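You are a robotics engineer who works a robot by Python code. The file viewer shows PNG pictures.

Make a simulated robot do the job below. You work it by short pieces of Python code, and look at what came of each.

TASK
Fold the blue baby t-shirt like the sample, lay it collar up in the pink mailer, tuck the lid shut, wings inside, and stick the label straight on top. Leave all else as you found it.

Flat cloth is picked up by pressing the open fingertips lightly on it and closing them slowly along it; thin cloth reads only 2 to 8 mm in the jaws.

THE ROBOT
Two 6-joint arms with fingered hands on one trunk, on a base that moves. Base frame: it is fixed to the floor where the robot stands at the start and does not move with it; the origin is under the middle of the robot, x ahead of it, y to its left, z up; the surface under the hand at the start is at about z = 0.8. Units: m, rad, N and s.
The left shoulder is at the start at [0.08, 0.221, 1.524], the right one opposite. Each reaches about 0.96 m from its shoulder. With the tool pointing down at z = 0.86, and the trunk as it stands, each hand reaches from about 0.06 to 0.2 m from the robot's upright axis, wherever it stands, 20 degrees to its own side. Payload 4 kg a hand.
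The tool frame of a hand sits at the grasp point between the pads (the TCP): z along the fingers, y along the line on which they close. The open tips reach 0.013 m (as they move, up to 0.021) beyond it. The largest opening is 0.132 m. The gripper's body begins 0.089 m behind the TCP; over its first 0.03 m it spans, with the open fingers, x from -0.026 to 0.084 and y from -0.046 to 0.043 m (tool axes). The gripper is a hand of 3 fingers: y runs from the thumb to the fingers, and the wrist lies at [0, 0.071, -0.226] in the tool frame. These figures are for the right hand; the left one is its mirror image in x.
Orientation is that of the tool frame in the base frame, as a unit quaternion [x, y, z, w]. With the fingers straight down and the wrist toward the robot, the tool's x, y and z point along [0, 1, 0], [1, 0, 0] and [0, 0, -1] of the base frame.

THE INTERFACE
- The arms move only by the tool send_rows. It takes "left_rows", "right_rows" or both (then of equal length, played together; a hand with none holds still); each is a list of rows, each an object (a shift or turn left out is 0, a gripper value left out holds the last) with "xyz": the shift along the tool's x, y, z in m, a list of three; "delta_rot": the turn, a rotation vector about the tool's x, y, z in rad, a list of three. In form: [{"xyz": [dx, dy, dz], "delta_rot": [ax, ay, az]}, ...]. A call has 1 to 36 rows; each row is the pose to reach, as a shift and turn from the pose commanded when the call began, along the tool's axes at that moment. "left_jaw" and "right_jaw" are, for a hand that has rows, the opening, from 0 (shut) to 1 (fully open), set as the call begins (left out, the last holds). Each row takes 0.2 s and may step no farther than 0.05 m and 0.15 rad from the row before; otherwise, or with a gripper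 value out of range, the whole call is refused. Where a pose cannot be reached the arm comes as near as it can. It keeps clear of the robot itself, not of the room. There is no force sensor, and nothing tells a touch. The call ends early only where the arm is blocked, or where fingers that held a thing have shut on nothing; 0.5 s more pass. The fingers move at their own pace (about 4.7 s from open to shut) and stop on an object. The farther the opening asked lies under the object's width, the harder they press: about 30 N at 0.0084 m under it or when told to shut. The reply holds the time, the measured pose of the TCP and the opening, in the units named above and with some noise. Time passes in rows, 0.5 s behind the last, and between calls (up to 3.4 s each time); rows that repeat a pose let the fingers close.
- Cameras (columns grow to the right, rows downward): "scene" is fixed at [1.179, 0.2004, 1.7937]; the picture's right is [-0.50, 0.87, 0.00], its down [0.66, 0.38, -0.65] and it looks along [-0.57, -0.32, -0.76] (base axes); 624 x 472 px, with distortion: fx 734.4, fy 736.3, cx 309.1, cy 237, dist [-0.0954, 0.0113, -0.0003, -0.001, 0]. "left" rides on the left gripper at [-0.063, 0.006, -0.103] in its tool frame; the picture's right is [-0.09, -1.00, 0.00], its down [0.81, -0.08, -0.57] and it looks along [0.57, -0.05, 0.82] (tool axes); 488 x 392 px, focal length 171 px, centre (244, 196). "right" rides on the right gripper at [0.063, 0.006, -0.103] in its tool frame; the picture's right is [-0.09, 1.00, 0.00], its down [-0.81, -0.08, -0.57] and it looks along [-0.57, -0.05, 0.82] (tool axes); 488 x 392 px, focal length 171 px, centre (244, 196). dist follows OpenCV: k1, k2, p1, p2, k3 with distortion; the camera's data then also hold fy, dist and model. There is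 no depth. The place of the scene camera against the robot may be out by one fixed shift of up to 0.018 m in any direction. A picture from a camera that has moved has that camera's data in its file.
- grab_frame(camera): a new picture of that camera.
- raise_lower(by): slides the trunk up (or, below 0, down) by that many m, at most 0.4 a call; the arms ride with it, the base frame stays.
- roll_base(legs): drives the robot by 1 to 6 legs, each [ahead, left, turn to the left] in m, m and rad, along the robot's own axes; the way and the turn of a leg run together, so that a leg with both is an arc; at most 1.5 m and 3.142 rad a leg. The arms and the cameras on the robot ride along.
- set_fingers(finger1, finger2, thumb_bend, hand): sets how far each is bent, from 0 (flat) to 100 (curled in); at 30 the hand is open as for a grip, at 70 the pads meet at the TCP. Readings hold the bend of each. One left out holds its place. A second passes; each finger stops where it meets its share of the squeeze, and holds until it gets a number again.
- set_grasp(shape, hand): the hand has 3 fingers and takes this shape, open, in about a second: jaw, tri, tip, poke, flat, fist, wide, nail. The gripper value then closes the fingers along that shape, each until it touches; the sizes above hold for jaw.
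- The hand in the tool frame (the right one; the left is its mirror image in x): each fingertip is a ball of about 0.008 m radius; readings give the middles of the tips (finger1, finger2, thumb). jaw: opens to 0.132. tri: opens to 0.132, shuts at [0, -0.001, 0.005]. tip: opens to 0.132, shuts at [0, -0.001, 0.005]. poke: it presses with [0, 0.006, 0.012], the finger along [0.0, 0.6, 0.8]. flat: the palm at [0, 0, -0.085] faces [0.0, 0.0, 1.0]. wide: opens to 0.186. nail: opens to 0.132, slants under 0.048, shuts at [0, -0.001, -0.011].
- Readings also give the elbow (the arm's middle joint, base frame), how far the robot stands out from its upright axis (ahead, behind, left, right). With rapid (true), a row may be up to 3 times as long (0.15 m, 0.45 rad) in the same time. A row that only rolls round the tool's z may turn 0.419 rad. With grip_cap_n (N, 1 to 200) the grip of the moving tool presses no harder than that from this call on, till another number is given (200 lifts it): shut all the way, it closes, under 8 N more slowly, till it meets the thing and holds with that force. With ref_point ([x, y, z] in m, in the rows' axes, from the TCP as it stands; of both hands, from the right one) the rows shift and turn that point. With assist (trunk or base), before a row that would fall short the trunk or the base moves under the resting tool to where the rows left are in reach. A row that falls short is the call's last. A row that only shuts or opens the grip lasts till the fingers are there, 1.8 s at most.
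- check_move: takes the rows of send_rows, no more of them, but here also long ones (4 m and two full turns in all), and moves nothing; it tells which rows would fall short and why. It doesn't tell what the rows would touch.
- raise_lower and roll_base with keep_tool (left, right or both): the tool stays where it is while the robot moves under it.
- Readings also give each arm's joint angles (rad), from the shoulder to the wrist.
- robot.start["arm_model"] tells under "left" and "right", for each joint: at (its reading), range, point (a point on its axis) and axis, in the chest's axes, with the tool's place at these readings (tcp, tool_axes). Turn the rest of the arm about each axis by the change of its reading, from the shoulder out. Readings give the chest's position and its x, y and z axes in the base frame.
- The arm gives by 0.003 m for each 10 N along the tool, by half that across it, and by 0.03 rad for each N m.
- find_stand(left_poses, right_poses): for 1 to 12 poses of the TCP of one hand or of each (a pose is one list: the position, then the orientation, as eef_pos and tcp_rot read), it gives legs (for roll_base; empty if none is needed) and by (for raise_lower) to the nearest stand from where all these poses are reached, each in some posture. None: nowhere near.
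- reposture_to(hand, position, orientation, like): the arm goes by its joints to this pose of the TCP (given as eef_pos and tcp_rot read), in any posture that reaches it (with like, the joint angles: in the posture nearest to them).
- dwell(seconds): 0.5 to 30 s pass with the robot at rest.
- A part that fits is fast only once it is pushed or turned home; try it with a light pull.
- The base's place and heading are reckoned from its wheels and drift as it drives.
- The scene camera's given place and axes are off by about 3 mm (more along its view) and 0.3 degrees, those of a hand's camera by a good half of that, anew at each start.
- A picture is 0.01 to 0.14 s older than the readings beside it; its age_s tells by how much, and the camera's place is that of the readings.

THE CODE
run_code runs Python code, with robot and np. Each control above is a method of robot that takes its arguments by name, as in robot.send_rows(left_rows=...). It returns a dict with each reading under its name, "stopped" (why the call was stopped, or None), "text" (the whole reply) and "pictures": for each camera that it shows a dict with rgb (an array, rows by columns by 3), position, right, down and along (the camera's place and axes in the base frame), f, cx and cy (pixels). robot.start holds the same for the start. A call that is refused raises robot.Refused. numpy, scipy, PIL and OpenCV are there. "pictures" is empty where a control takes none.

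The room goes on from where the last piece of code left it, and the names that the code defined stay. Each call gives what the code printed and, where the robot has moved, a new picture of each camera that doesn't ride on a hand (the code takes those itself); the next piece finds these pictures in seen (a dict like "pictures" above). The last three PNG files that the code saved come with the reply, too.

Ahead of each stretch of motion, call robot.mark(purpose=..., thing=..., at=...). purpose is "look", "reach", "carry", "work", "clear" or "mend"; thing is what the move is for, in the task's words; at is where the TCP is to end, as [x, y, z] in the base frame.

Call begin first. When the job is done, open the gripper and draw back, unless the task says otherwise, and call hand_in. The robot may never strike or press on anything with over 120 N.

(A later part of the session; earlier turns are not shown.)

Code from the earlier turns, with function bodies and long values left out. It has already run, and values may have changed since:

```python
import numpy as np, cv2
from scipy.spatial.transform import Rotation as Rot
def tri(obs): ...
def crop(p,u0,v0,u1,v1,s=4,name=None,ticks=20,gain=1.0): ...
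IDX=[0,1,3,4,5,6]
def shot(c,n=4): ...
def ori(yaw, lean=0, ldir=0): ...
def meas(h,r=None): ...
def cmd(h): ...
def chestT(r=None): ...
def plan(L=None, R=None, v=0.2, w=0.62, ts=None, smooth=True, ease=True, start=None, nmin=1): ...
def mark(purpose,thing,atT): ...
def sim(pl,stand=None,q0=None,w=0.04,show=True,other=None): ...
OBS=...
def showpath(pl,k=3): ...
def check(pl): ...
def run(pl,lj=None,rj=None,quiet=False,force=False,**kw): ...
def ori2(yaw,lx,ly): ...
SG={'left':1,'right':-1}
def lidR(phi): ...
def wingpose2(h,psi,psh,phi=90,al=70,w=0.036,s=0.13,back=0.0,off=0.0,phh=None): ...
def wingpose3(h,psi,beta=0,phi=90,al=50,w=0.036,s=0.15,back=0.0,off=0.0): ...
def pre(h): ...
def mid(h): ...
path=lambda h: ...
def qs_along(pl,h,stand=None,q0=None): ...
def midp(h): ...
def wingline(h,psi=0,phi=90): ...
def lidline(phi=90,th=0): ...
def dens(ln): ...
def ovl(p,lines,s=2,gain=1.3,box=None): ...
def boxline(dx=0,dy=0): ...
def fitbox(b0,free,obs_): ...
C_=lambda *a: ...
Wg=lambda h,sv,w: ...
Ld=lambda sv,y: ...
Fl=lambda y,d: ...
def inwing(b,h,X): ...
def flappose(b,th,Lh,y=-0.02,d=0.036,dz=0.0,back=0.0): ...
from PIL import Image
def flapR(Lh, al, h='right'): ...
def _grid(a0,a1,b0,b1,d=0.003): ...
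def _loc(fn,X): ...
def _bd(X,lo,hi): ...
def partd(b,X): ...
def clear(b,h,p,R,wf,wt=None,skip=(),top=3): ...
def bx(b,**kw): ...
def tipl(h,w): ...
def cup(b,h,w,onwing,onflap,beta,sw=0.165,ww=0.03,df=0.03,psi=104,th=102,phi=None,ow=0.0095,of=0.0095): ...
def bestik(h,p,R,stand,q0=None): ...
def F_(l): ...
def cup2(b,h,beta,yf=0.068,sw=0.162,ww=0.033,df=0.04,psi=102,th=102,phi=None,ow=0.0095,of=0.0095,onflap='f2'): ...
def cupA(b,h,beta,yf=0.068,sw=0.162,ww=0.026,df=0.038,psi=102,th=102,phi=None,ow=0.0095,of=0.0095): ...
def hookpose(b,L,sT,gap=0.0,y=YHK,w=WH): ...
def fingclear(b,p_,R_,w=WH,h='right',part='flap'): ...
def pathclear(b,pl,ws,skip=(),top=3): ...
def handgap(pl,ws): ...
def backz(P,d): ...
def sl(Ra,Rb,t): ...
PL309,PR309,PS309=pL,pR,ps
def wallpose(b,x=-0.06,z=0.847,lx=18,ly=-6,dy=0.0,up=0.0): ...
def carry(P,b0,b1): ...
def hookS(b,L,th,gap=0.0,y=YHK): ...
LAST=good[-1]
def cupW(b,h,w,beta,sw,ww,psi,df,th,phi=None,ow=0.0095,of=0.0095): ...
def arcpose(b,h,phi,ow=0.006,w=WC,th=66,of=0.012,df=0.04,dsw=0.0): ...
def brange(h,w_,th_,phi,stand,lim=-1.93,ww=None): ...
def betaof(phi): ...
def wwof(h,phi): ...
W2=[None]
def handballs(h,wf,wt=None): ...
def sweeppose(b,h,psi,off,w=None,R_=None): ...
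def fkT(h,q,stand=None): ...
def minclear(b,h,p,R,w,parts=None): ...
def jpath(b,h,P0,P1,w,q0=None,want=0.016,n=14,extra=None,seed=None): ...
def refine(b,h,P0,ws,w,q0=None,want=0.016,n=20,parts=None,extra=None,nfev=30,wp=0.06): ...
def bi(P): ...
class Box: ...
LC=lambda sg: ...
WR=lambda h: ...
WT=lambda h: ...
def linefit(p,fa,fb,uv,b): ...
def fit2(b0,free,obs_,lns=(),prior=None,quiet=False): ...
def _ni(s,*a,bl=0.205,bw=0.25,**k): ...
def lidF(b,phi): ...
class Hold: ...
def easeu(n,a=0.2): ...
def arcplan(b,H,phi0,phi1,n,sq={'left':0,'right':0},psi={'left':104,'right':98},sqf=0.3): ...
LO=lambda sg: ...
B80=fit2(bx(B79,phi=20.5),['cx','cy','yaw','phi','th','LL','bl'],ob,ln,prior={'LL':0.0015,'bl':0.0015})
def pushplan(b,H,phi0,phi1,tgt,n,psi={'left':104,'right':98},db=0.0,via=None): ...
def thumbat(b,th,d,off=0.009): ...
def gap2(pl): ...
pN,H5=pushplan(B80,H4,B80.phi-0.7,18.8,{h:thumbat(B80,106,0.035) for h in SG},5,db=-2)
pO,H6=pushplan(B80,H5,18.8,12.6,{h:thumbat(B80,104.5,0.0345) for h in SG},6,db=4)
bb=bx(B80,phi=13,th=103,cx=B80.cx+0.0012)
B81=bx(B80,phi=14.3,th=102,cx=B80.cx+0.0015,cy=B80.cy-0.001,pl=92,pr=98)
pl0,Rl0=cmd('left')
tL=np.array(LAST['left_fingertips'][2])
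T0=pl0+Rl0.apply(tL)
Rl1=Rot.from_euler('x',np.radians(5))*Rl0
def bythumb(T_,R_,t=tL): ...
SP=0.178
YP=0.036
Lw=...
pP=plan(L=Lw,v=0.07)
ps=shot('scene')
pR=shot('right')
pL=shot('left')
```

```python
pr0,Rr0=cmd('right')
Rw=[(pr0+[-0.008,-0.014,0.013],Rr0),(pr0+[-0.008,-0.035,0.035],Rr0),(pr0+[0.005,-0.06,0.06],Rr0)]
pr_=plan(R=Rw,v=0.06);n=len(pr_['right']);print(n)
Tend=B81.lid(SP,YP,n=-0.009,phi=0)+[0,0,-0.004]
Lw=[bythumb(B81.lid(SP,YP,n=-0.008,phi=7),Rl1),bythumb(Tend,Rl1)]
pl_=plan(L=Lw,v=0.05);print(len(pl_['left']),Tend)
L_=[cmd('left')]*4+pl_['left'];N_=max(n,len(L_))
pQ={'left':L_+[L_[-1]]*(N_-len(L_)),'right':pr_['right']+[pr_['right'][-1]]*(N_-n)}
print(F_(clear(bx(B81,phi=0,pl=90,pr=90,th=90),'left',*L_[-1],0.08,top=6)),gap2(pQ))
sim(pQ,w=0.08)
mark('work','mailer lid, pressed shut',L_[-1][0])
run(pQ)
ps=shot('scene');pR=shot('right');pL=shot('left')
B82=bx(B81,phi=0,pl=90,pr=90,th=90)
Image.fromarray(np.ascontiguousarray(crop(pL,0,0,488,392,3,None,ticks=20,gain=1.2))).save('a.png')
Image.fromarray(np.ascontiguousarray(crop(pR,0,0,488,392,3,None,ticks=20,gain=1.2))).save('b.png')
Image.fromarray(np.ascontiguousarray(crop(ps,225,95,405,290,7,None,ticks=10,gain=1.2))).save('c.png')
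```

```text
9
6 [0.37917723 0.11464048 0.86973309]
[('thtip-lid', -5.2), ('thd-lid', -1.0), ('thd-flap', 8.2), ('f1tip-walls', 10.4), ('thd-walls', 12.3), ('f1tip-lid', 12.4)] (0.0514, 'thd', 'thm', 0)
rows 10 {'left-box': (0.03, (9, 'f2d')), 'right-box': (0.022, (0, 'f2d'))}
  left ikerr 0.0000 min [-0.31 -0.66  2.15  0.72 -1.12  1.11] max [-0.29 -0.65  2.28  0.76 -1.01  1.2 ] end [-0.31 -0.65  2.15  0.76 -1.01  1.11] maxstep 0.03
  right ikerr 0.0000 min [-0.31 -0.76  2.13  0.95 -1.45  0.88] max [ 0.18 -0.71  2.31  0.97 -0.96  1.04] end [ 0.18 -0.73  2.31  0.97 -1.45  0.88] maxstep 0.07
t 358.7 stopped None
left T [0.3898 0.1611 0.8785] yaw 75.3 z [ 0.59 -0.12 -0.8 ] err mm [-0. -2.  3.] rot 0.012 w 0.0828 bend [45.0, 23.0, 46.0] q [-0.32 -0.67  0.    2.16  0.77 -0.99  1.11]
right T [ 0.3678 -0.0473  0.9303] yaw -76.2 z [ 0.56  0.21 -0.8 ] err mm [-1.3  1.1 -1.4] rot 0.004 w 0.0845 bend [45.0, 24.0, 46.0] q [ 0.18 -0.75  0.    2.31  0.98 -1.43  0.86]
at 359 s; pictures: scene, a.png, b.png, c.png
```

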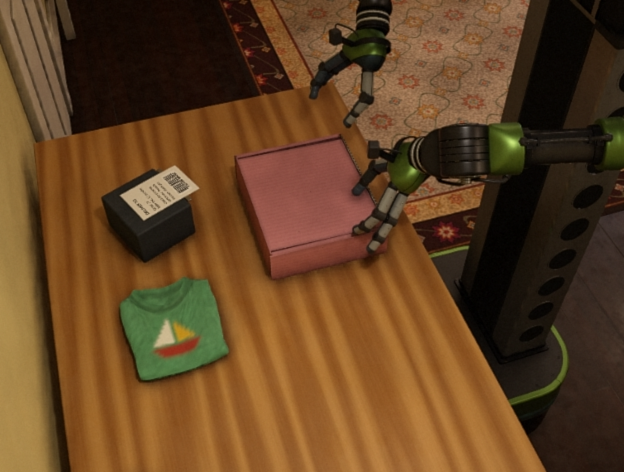

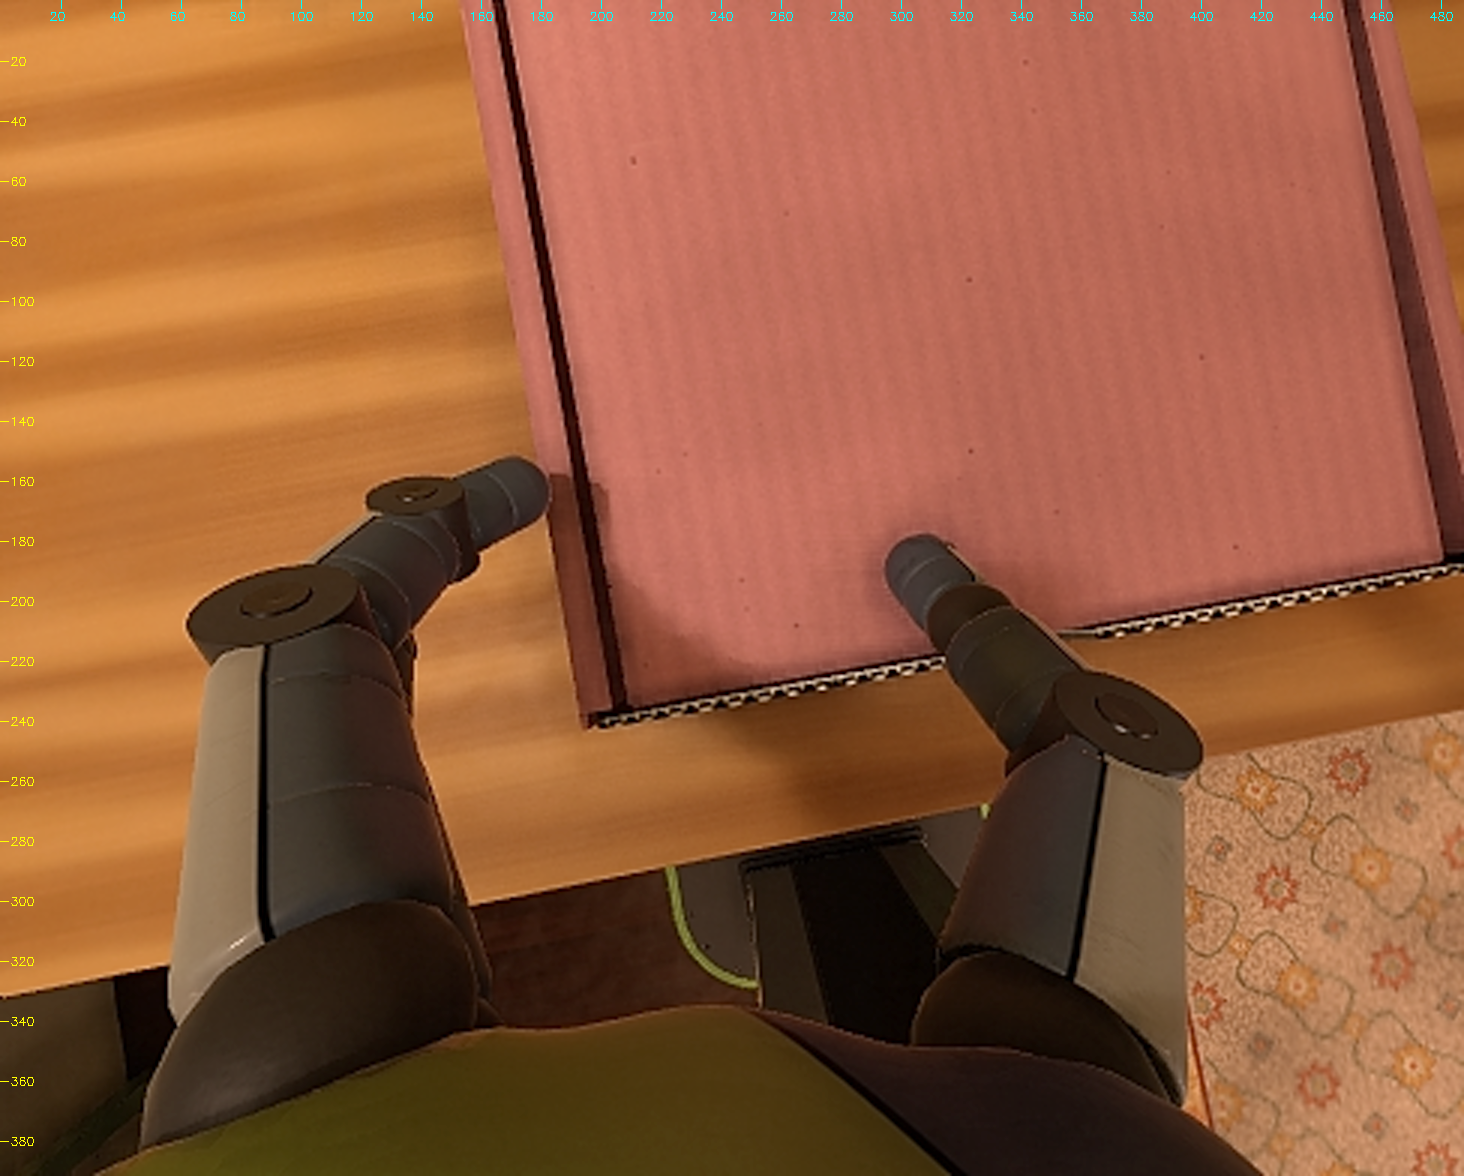

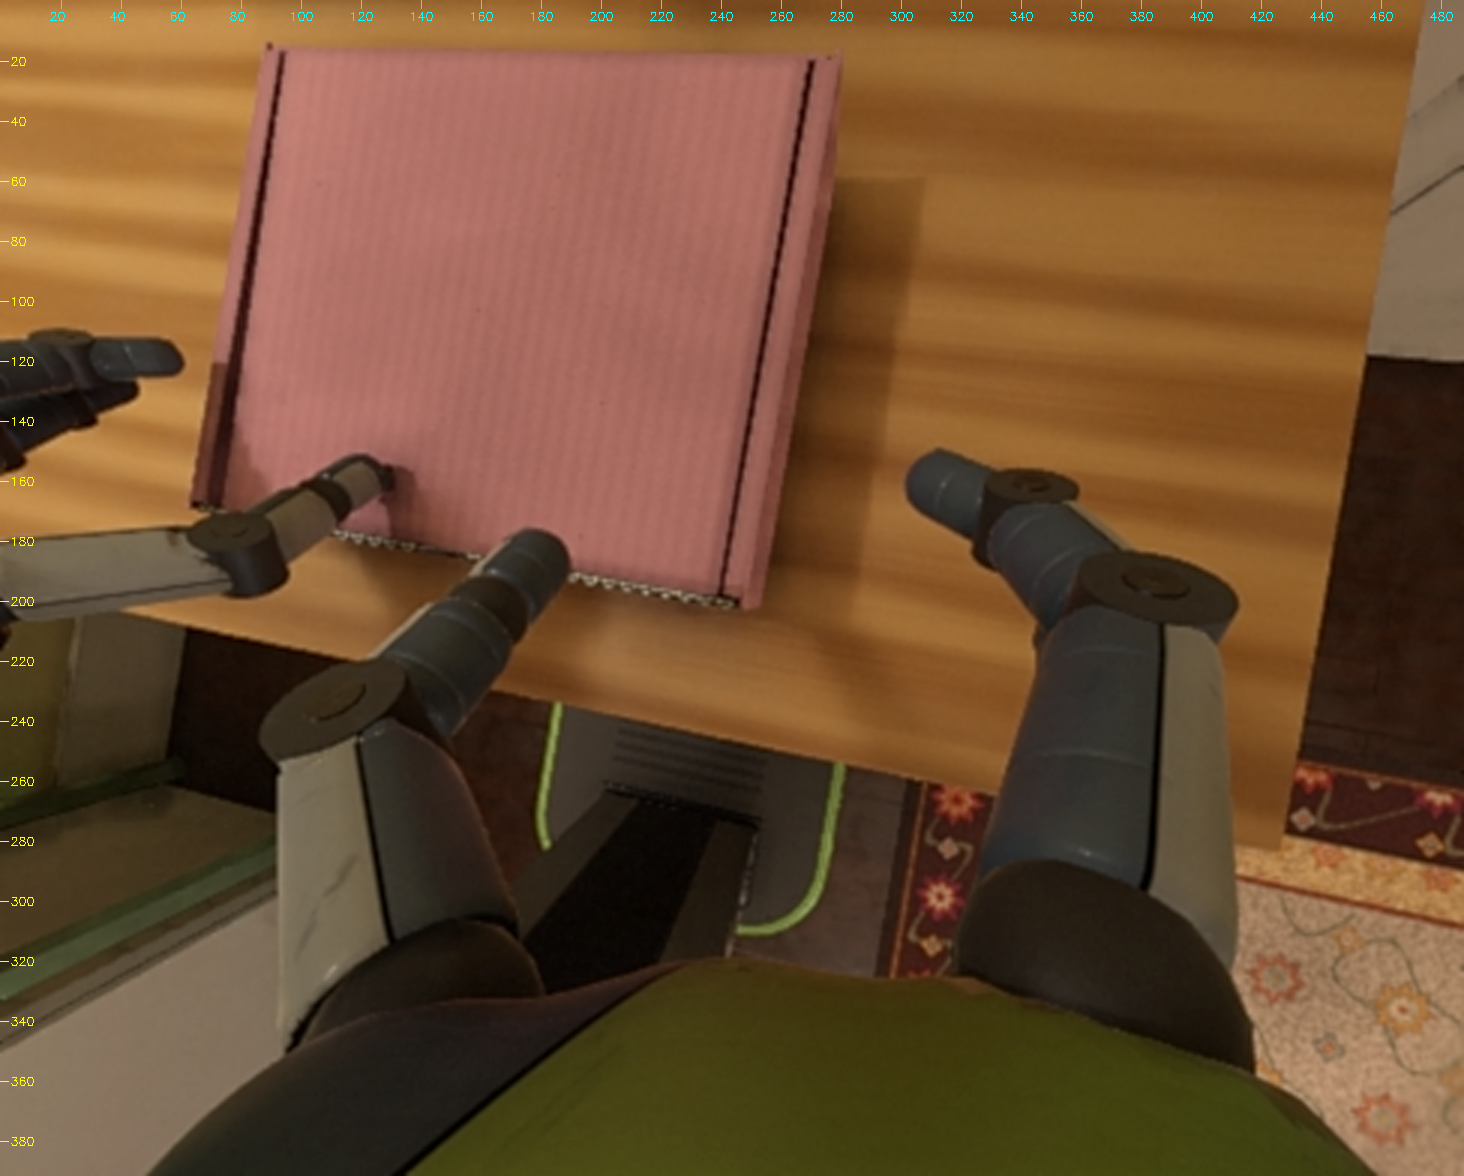

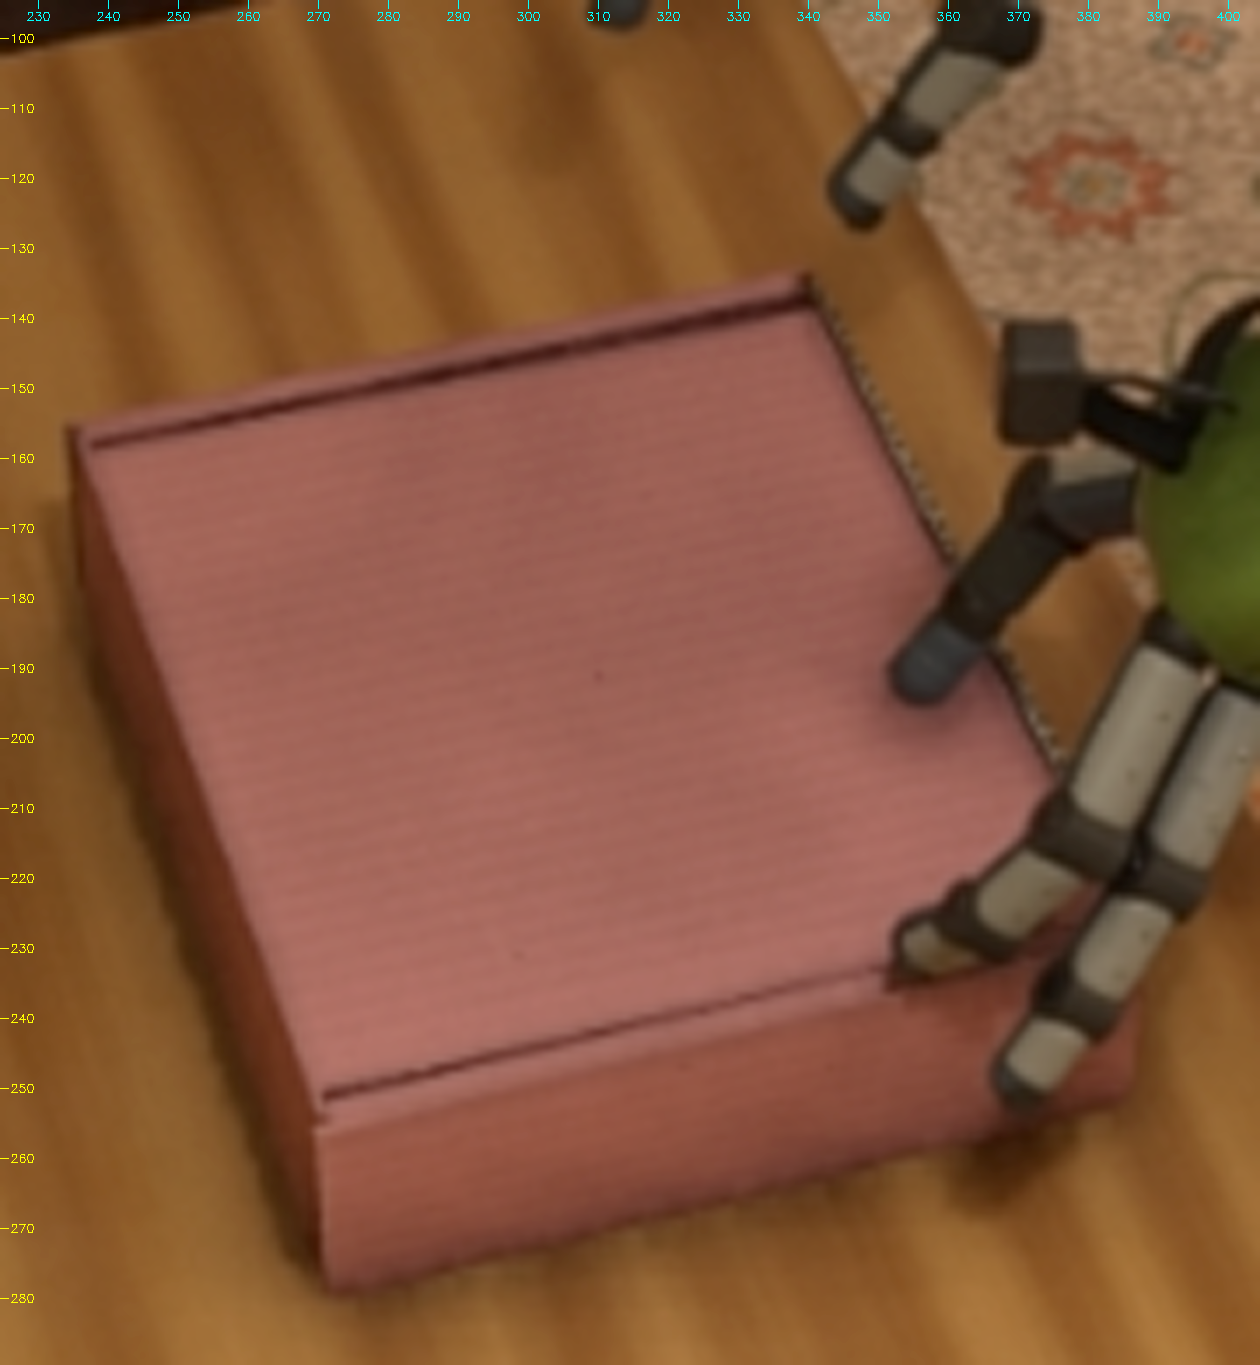

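```python
LAB=np.array([[0.7728,0.0016,0.8735],[0.742,0.0734,0.8735],[0.6369,0.0273,0.8735],[0.6664,-0.0431,0.8735]])
Image.fromarray(ovl(ps,[LAB[[0,1,2,3,0]]],10,1.6,(90,150,215,270))).save('a.png')
a=ovl(PL309,[LAB[[0,1,2,3,0]]],9,1.8,(195,0,295,85))
Image.fromarray(a).save('b.png')
Image.fromarray(np.ascontiguousarray(crop(PL309,195,0,295,85,12,None,ticks=10,gain=2.0))).save('c.png')
```

```text
at 359 s; pictures: a.png, b.png, c.png
```

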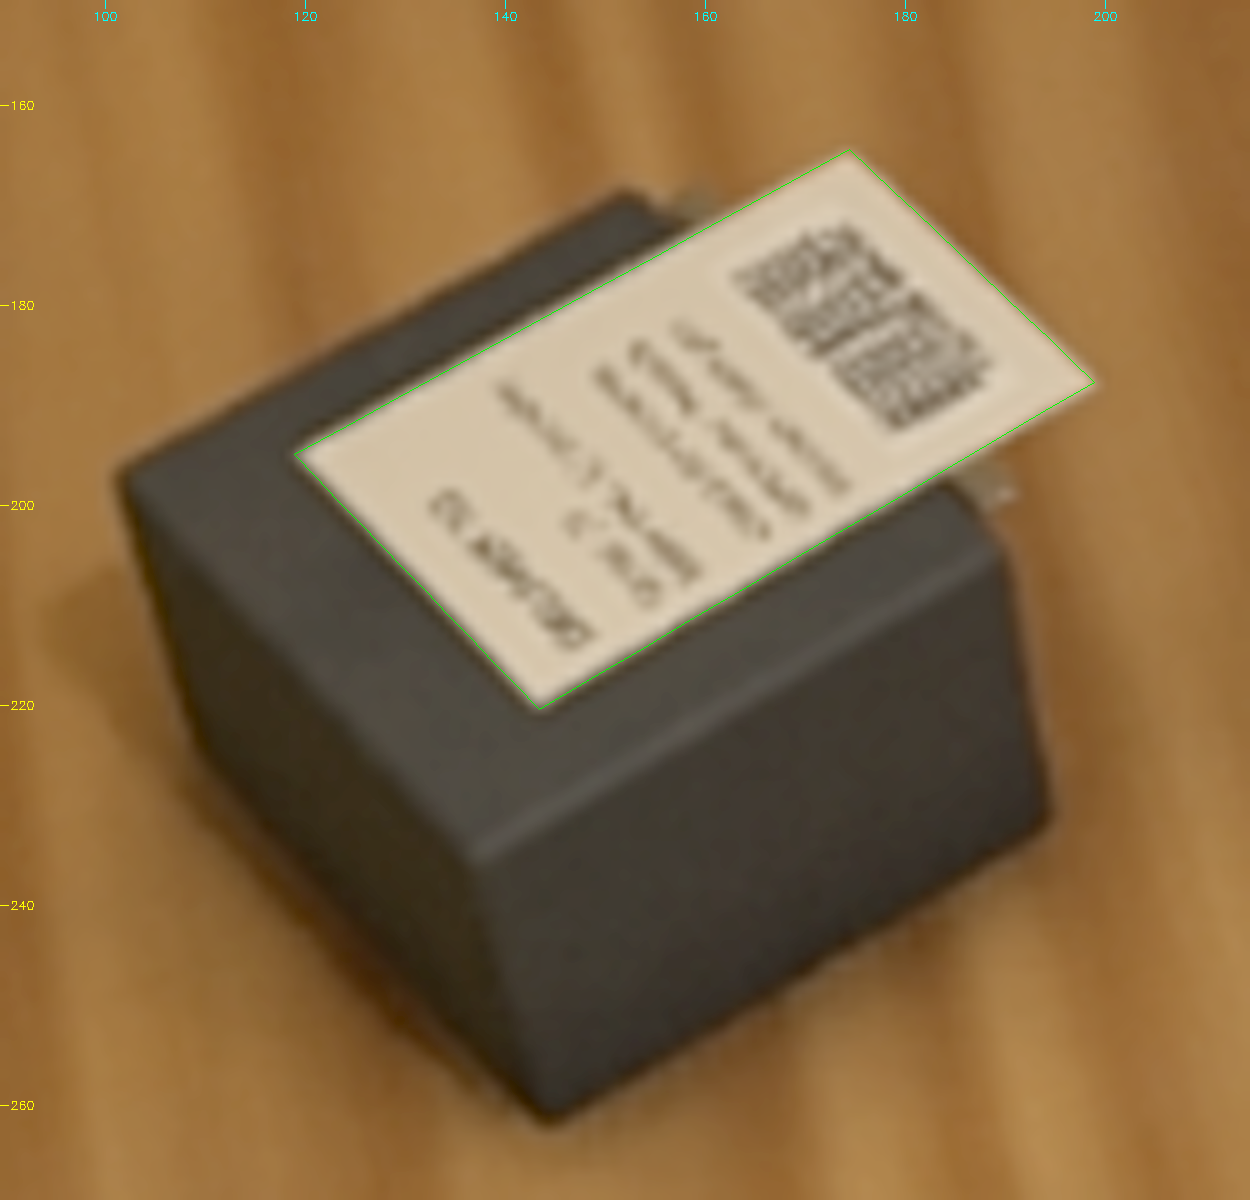

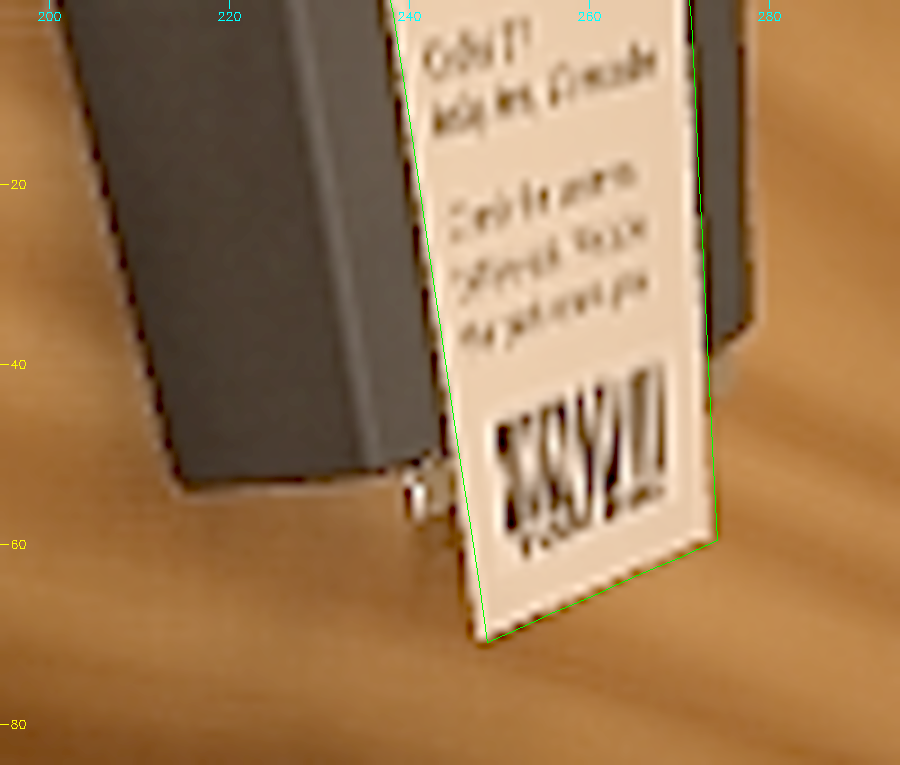

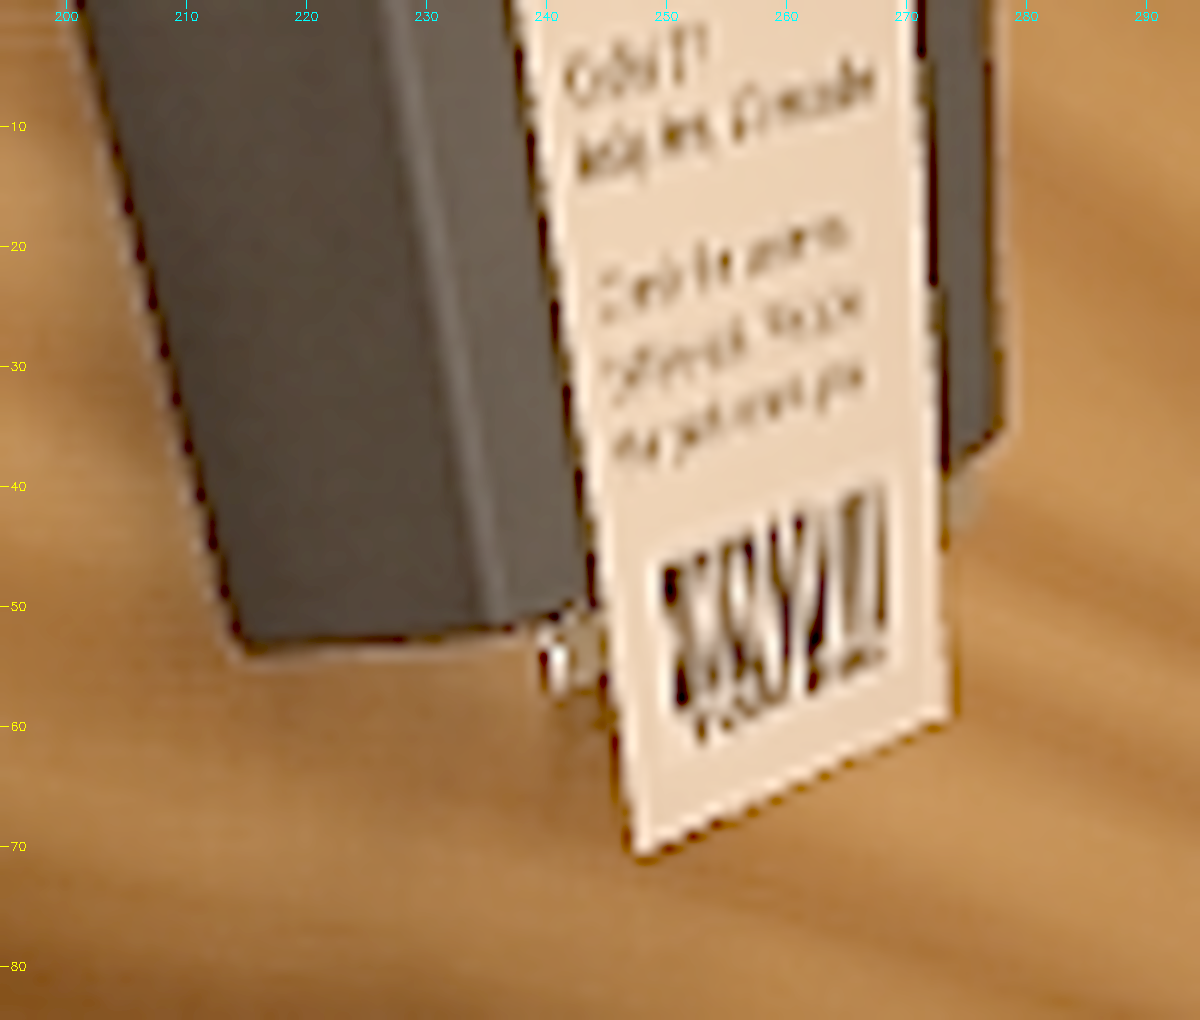

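```python
L0=(LAB[2]+LAB[3])/2;La=(LAB[0]+LAB[1])/2-L0;print(np.linalg.norm(La),np.linalg.norm(LAB[2]-LAB[3]));La/=np.linalg.norm(La);Ll=np.cross([0,0,1],La)
print(np.degrees(np.arctan2(La[1],La[0])))
def inlab(X): X=np.atleast_2d(X)-L0;return np.c_[X@La,X@Ll,X[:,2]]
for nm,o in (('bar',[(ps,(191,199.5)),(PL309,(241,57.5))]),('blocktop',[(ps,(189.5,205)),(PL309,(235.5,52))]),('blockfoot',[(ps,(194.5,232)),(PL309,(214,54))]),('blockR',[(ps,(152,168.5)),(PL309,(278,35.5))]),('c2',[(ps,(199,187.7)),(PL309,(247.7,71))]),('c3',[(ps,(174.4,164.4)),(PL309,(274,59.3))])):
    r_=tri(o);X=r_[0] if isinstance(r_,tuple) else r_;print(nm,inlab(X).round(4))
_pd=partd
def partd(b,X):
    o=_pd(b,X);Y=inlab(X)
    o['block']=np.minimum(_bd(Y,[0.036,-0.06,-0.08],[0.15,0.06,-0.001]),_bd(Y,[0.027,-0.048,-0.007],[0.04,0.048,-0.001]))
    return o
W2[0]=None
ob=[(ps,C_(1,1,1),(269.8,255.7)),(ps,C_(1,1,0),(271.3,279.3)),(ps,C_(1,0,1),(234,155.3)),(ps,C_(0,0,1),(339.7,133)),(pR,C_(1,1,1),(88,14.5)),(pR,C_(1,0,1),(280,17.5)),(pR,C_(0,0,1),(252,202.5)),(pR,C_(0,1,1),(63.5,168.3)),(pL,C_(0,1,1),(193.5,242.5))]
B82=fit2(B82,['cx','cy','yaw','bl','bw'],ob)
def grasp(yaw,pitch,a=0.014,l=-0.008,dz=0.0):
    R_=ori(yaw,90-pitch,yaw);return L0+a*La+l*Ll+[0,0,dz]-R_.apply([0,-0.0005,0.0047]),R_
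for yaw,pitch in ((23.4,22),(32,18),(40,15),(45,12),(55,10)):
    G=grasp(yaw,pitch);q,e=bestik('right',*G,chestT(),np.array([-0.3,-0.3,0,1.6,0,-1,0.5]))
    d=np.array([np.cos(np.radians(yaw)),np.sin(np.radians(yaw)),0])
    print(yaw,pitch,q[IDX].round(2),'%.4f'%e,F_(clear(B82,'right',*G,0.028,top=4)),F_(clear(B82,'right',G[0]-0.04*d+[0,0,0.008],G[1],0.028,top=2)))
```

```text
0.11508354573960607 0.07633092427057332
23.234545416489965
bar [[ 0.0237  0.0459 -0.0074]]
blocktop [[ 0.035   0.059  -0.0034]]
blockfoot [[ 0.0352  0.0609 -0.0717]]
blockR [[ 0.0344 -0.0594 -0.0043]]
c2 [[ 0.0006  0.0395 -0.    ]]
c3 [[ 0.0001 -0.0378  0.0002]]
{'cx': (0.4563, 0.0005), 'cy': (0.0792, 0.0006), 'yaw': (-0.5, 0.2), 'bl': (0.2038, 0.0011), 'bw': (0.2505, 0.0012)} [ 0.3  0.5  0.2  0.  -0.4 -0.9 -0.8 -0.7 -0.8 -0.1  0.8 -0.1 -2.1  0.2 -1.4  0.7  1.2 -0.8]
23.4 22 [-0.17 -0.05  1.6   0.13 -1.08 -0.28] 0.0000 [('palm-walls', 10.2), ('palm-lid', 11.9), ('palm-wr', 12.4), ('thp-walls', 12.9)] [('thp-walls', -1.9), ('thm-walls', 2.5)]
32 18 [-0.08 -0.05  1.56  0.29 -1.03 -0.57] 0.0000 [('palm-walls', 11.8), ('f2tip-block', 14.7), ('thtip-block', 15.6), ('f1tip-block', 15.6)] [('thp-walls', 14.5), ('thm-walls', 16.7)]
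40 15 [-0.01 -0.01  1.49  0.44 -1.03 -0.83] 0.0000 [('thtip-block', 14.7), ('f2tip-block', 15.0), ('f1tip-block', 17.0), ('palm-walls', 21.3)] [('thp-walls', 30.0), ('thm-walls', 30.9)]
45 12 [ 0.04  0.01  1.43  0.56 -1.03 -1.02] 0.0000 [('thtip-block', 14.0), ('f2tip-block', 15.3), ('cam-lid', 17.4), ('cam-wr', 17.6)] [('thm-table', 31.3), ('cam-walls', 33.1)]
55 10 [ 0.1   0.1   1.31  0.67 -1.13 -1.28] 0.0000 [('thtip-block', 13.4), ('f2tip-block', 15.3), ('cam-walls', 19.5), ('thd-block', 19.9)] [('thm-table', 29.2), ('thp-table', 33.9)]
at 359 s; pictures: none, as the robot has not moved
```

```python
_pd2=partd
def partd(b,X):
    o=_pd(b,X);Y=inlab(X)
    o['block']=np.minimum(_bd(Y,[0.034,-0.06,-0.08],[0.15,0.06,-0.001]),_bd(Y,[0.0235,-0.047,-0.009],[0.04,0.047,-0.001]))
    return o
G=grasp(38,15,a=0.0115,l=-0.004);dG=np.array([np.cos(np.radians(38)),np.sin(np.radians(38)),0])
GP=(G[0]-0.04*dG+[0,0,0.003],G[1])
for pit,h_ in ((30,0.034),(35,0.04),(40,0.046)):
    P_=(np.array([0.412,0.076,0.866+h_]),ori(14.3,90-pit,14.3));q,e=bestik('right',*P_,chestT(),np.array([-0.5,-0.4,0,2.1,0,-1,0.5]))
    print(pit,q[IDX].round(2),'%.4f'%e,F_(clear(B82,'right',*P_,0.0,top=3)),F_(clear(B82,'right',*P_,0.012,top=1)))
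for x_ in (0.5,0.458,0.415):
    P_=(np.array([x_,0.079,0.879]),ori(90,0,0));q,e=bestik('left',*P_,chestT(),np.array([-0.3,-0.5,0,2.1,0.7,-1.5,1.5]));print(x_,q[IDX].round(2),'%.4f'%e)
HOV=(np.array([0.47,0.215,0.93]),ori2(88,10,-5))
pl0,Rl0=cmd('left');pr0,Rr0=cmd('right')
Lw=[(pl0+[0,0.002,0.022],Rl0),(np.array([0.42,0.185,0.925]),sl(Rl0,HOV[1],0.45)),HOV]
Rw=[(np.array([0.44,-0.075,0.95]),sl(Rr0,GP[1],0.3)),(np.array([0.54,-0.085,0.935]),sl(Rr0,GP[1],0.68)),(np.array([0.61,-0.055,0.895]),sl(Rr0,GP[1],0.95)),GP]
Rw=refine(B82,'right',cmd('right'),Rw,0.05,want=0.02)
pr_=plan(R=Rw);pl_=plan(L=Lw,v=0.1,w=0.5);n=len(pr_['right']);print(n,len(pl_['left']))
pS={'right':pr_['right'],'left':pl_['left']+[HOV]*(n-len(pl_['left']))}
ws={'right':np.maximum(0.028,0.085-0.028*0.2*np.arange(n)),'left':np.maximum(0.04,0.085-0.028*0.2*np.arange(n))}
showpath(pS,3);sim(pS,w=0.04);pathclear(B82,pS,ws);handgap(pS,ws);print(check(pS))
```

```text
30 [-1.   -0.45  2.08 -0.24 -1.38  0.77] 0.0000 [('thm-lid', 7.4), ('thd-lid', 7.5), ('thm-flap', 7.6)] [('thd-lid', 3.6)]
35 [-0.95 -0.42  2.12 -0.16 -1.5   0.7 ] 0.0000 [('thd-lid', 15.8), ('thm-lid', 16.6), ('thm-flap', 18.2)] [('thd-lid', 12.2)]
40 [-0.91 -0.38  2.14 -0.1  -1.62  0.64] 0.0000 [('thd-lid', 24.2), ('thm-lid', 25.8), ('thm-flap', 28.3)] [('thd-lid', 20.8)]
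0.5 [-0.39  0.02  1.76  0.64 -1.49  2.01] 0.0000
0.458 [-0.44 -0.08  1.87  0.62 -1.47  2.05] 0.0000
0.415 [-0.5  -0.19  1.97  0.61 -1.43  2.1 ] 0.0000
cost 6.134484072978305e-09
18 8
right [([0.376, -0.052, 0.935], -73, 38), ([0.417, -0.069, 0.948], -62, 46), ([0.461, -0.079, 0.949], -51, 54), ([0.509, -0.084, 0.942], -39, 62), ([0.555, -0.084, 0.93], -23, 68), ([0.601, -0.063, 0.902], 9, 73), ([0.629, -0.034, 0.878], 38, 74)]
left [([0.39, 0.164, 0.885], 75, 36), ([0.416, 0.182, 0.924], 79, 26), ([0.462, 0.21, 0.93], 86, 13), ([0.47, 0.215, 0.93], 87, 11), ([0.47, 0.215, 0.93], 87, 11), ([0.47, 0.215, 0.93], 87, 11), ([0.47, 0.215, 0.93], 87, 11)]
rows 18 {'left-lid': (0.033, (7, 'cam')), 'left-box': (0.037, (0, 'f2d')), 'right-lid': (0.018, (17, 'f1p')), 'right-box': (0.025, (17, 'thp')), 'right-block': (0.006, (17, 'thd')), 'right-table': (0.032, (17, 'thp'))}
  right ikerr 0.0000 min [ 0.04 -0.72  1.61  0.44 -1.59 -0.84] max [ 0.22 -0.12  2.31  0.96 -1.05  0.83] end [ 0.04 -0.12  1.61  0.44 -1.05 -0.84] maxstep 0.11
  left ikerr 0.0000 min [-0.3  -0.66  2.12  0.73 -1.71  1.13] max [ 0.02 -0.22  2.27  0.8  -1.03  1.65] end [ 0.02 -0.22  2.12  0.8  -1.71  1.65] maxstep 0.15
right [('thp-walls', (21.7, 17)), ('thm-walls', (22.7, 17)), ('thd-walls', (23.2, 15))]
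left [('thtip-lid', (3.9, 0)), ('thd-lid', (8.2, 0)), ('f2tip-walls', (8.7, 0))]
hand gap 0.092 at 0
right hand would fall short: row 1, 2, 3, 4, 5, 6 (row 1: the arm would meet the robot's body; short by 0.007 m and 0.052 rad; another posture of the arm reaches the last pose; with assist the robot looks for a place from which the rows are in reach)
left 
False
at 359 s; pictures: scene
```

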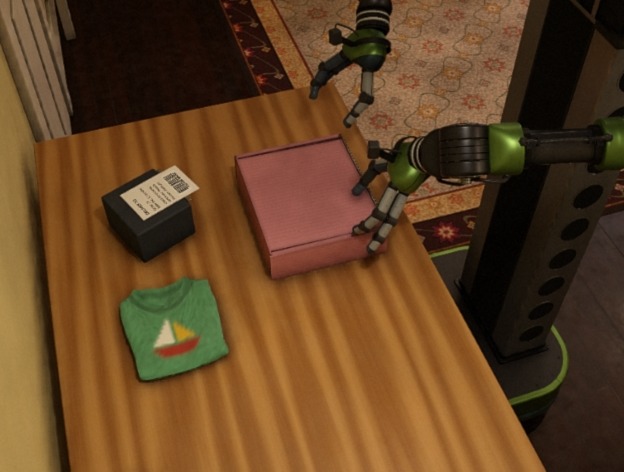

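```python
Rw=[(np.array([0.44,-0.035,0.955]),sl(Rr0,GP[1],0.25)),(np.array([0.54,-0.055,0.95]),sl(Rr0,GP[1],0.62)),(np.array([0.612,-0.05,0.9]),sl(Rr0,GP[1],0.94)),GP]
pr_=plan(R=Rw);n=len(pr_['right']);print(n)
pS={'right':pr_['right'],'left':pl_['left']+[HOV]*(n-len(pl_['left']))}
ws={'right':np.maximum(0.028,0.085-0.028*0.2*np.arange(n)),'left':np.maximum(0.04,0.085-0.028*0.2*np.arange(n))}
print([q[:2] for q in qs_along(pS,'right')]);sim(pS,w=0.04);pathclear(B82,pS,ws);handgap(pS,ws);print(check(pS))
```

```text
18
[[0.14, -0.71], [0.07, -0.68], [0.03, -0.64], [0.0, -0.6], [-0.01, -0.56], [-0.0, -0.53], [0.01, -0.49], [0.03, -0.45], [0.05, -0.42], [0.07, -0.38], [0.07, -0.35], [0.07, -0.32], [0.08, -0.29], [0.08, -0.26], [0.08, -0.23], [0.08, -0.19], [0.07, -0.15], [0.04, -0.12]]
rows 18 {'left-lid': (0.033, (7, 'cam')), 'left-box': (0.037, (0, 'f2d')), 'right-lid': (0.002, (12, 'thd')), 'right-box': (0.025, (17, 'thp')), 'right-block': (0.006, (17, 'thd')), 'right-table': (0.032, (17, 'thp'))}
  right ikerr 0.0000 min [-0.01 -0.71  1.61  0.44 -1.49 -0.84] max [ 0.14 -0.12  2.32  0.95 -1.05  0.86] end [ 0.04 -0.12  1.61  0.44 -1.05 -0.84] maxstep 0.13
  left ikerr 0.0000 min [-0.3  -0.66  2.12  0.73 -1.71  1.13] max [ 0.02 -0.22  2.27  0.8  -1.03  1.65] end [ 0.02 -0.22  2.12  0.8  -1.71  1.65] maxstep 0.15
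right [('thm-walls', (15.9, 15)), ('thd-walls', (19.7, 15)), ('thp-walls', (21.7, 17))]
left [('thtip-lid', (3.9, 0)), ('thd-lid', (8.2, 0)), ('f2tip-walls', (8.7, 0))]
hand gap 0.086 at 1
True
at 359 s; pictures: scene
```

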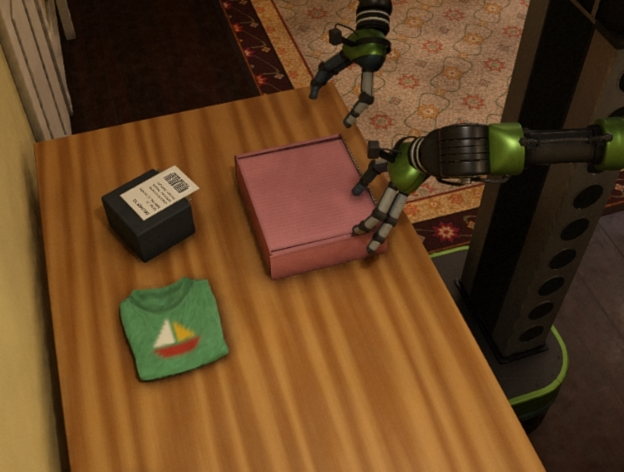

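```python
OBS.pop('lid',None);OBS['box']=([0.352,-0.048,0.8],[0.56,0.205,0.866])
mark('reach','label',GP[0])
run(pS,lj=0.04/0.132,rj=0.028/0.132)
print(LAST['left_fingertips'],LAST['right_fingertips'])
ps=shot('scene');pR=shot('right');pL=shot('left')
Image.fromarray(ovl(pL,B82.lines(),3)).save('a.png')
Image.fromarray(ovl(pR,[LAB[[0,1,2,3,0]]],3)).save('b.png')
Image.fromarray(np.ascontiguousarray(crop(ps,90,95,405,290,4,None,ticks=10,gain=1.2))).save('c.png')
```

```text
t 363.3 stopped None
left T [0.4714 0.2136 0.9297] yaw 87.9 z [ 0.18 -0.08 -0.98] err mm [ 1.4 -1.4 -0.3] rot 0.006 w 0.0395 bend [58.0, 58.0, 58.0] q [ 0.02 -0.24  0.    2.14  0.79 -1.7   1.65]
right T [ 0.6287 -0.0336  0.8764] yaw 38.3 z [ 0.76  0.59 -0.25] err mm [-0.1  0.8 -1.8] rot 0.005 w 0.0278 bend [61.0, 61.0, 62.0] q [ 0.04 -0.14  0.    1.63  0.44 -1.04 -0.84]
[[-0.0121, 0.0274, 0.0047], [0.0126, 0.028, 0.0046], [0.0001, -0.0296, 0.0034]] [[0.0119, 0.0222, 0.0053], [-0.0121, 0.0218, 0.0052], [0.0002, -0.0228, 0.0039]]
at 363 s; pictures: scene, a.png, b.png, c.png
```

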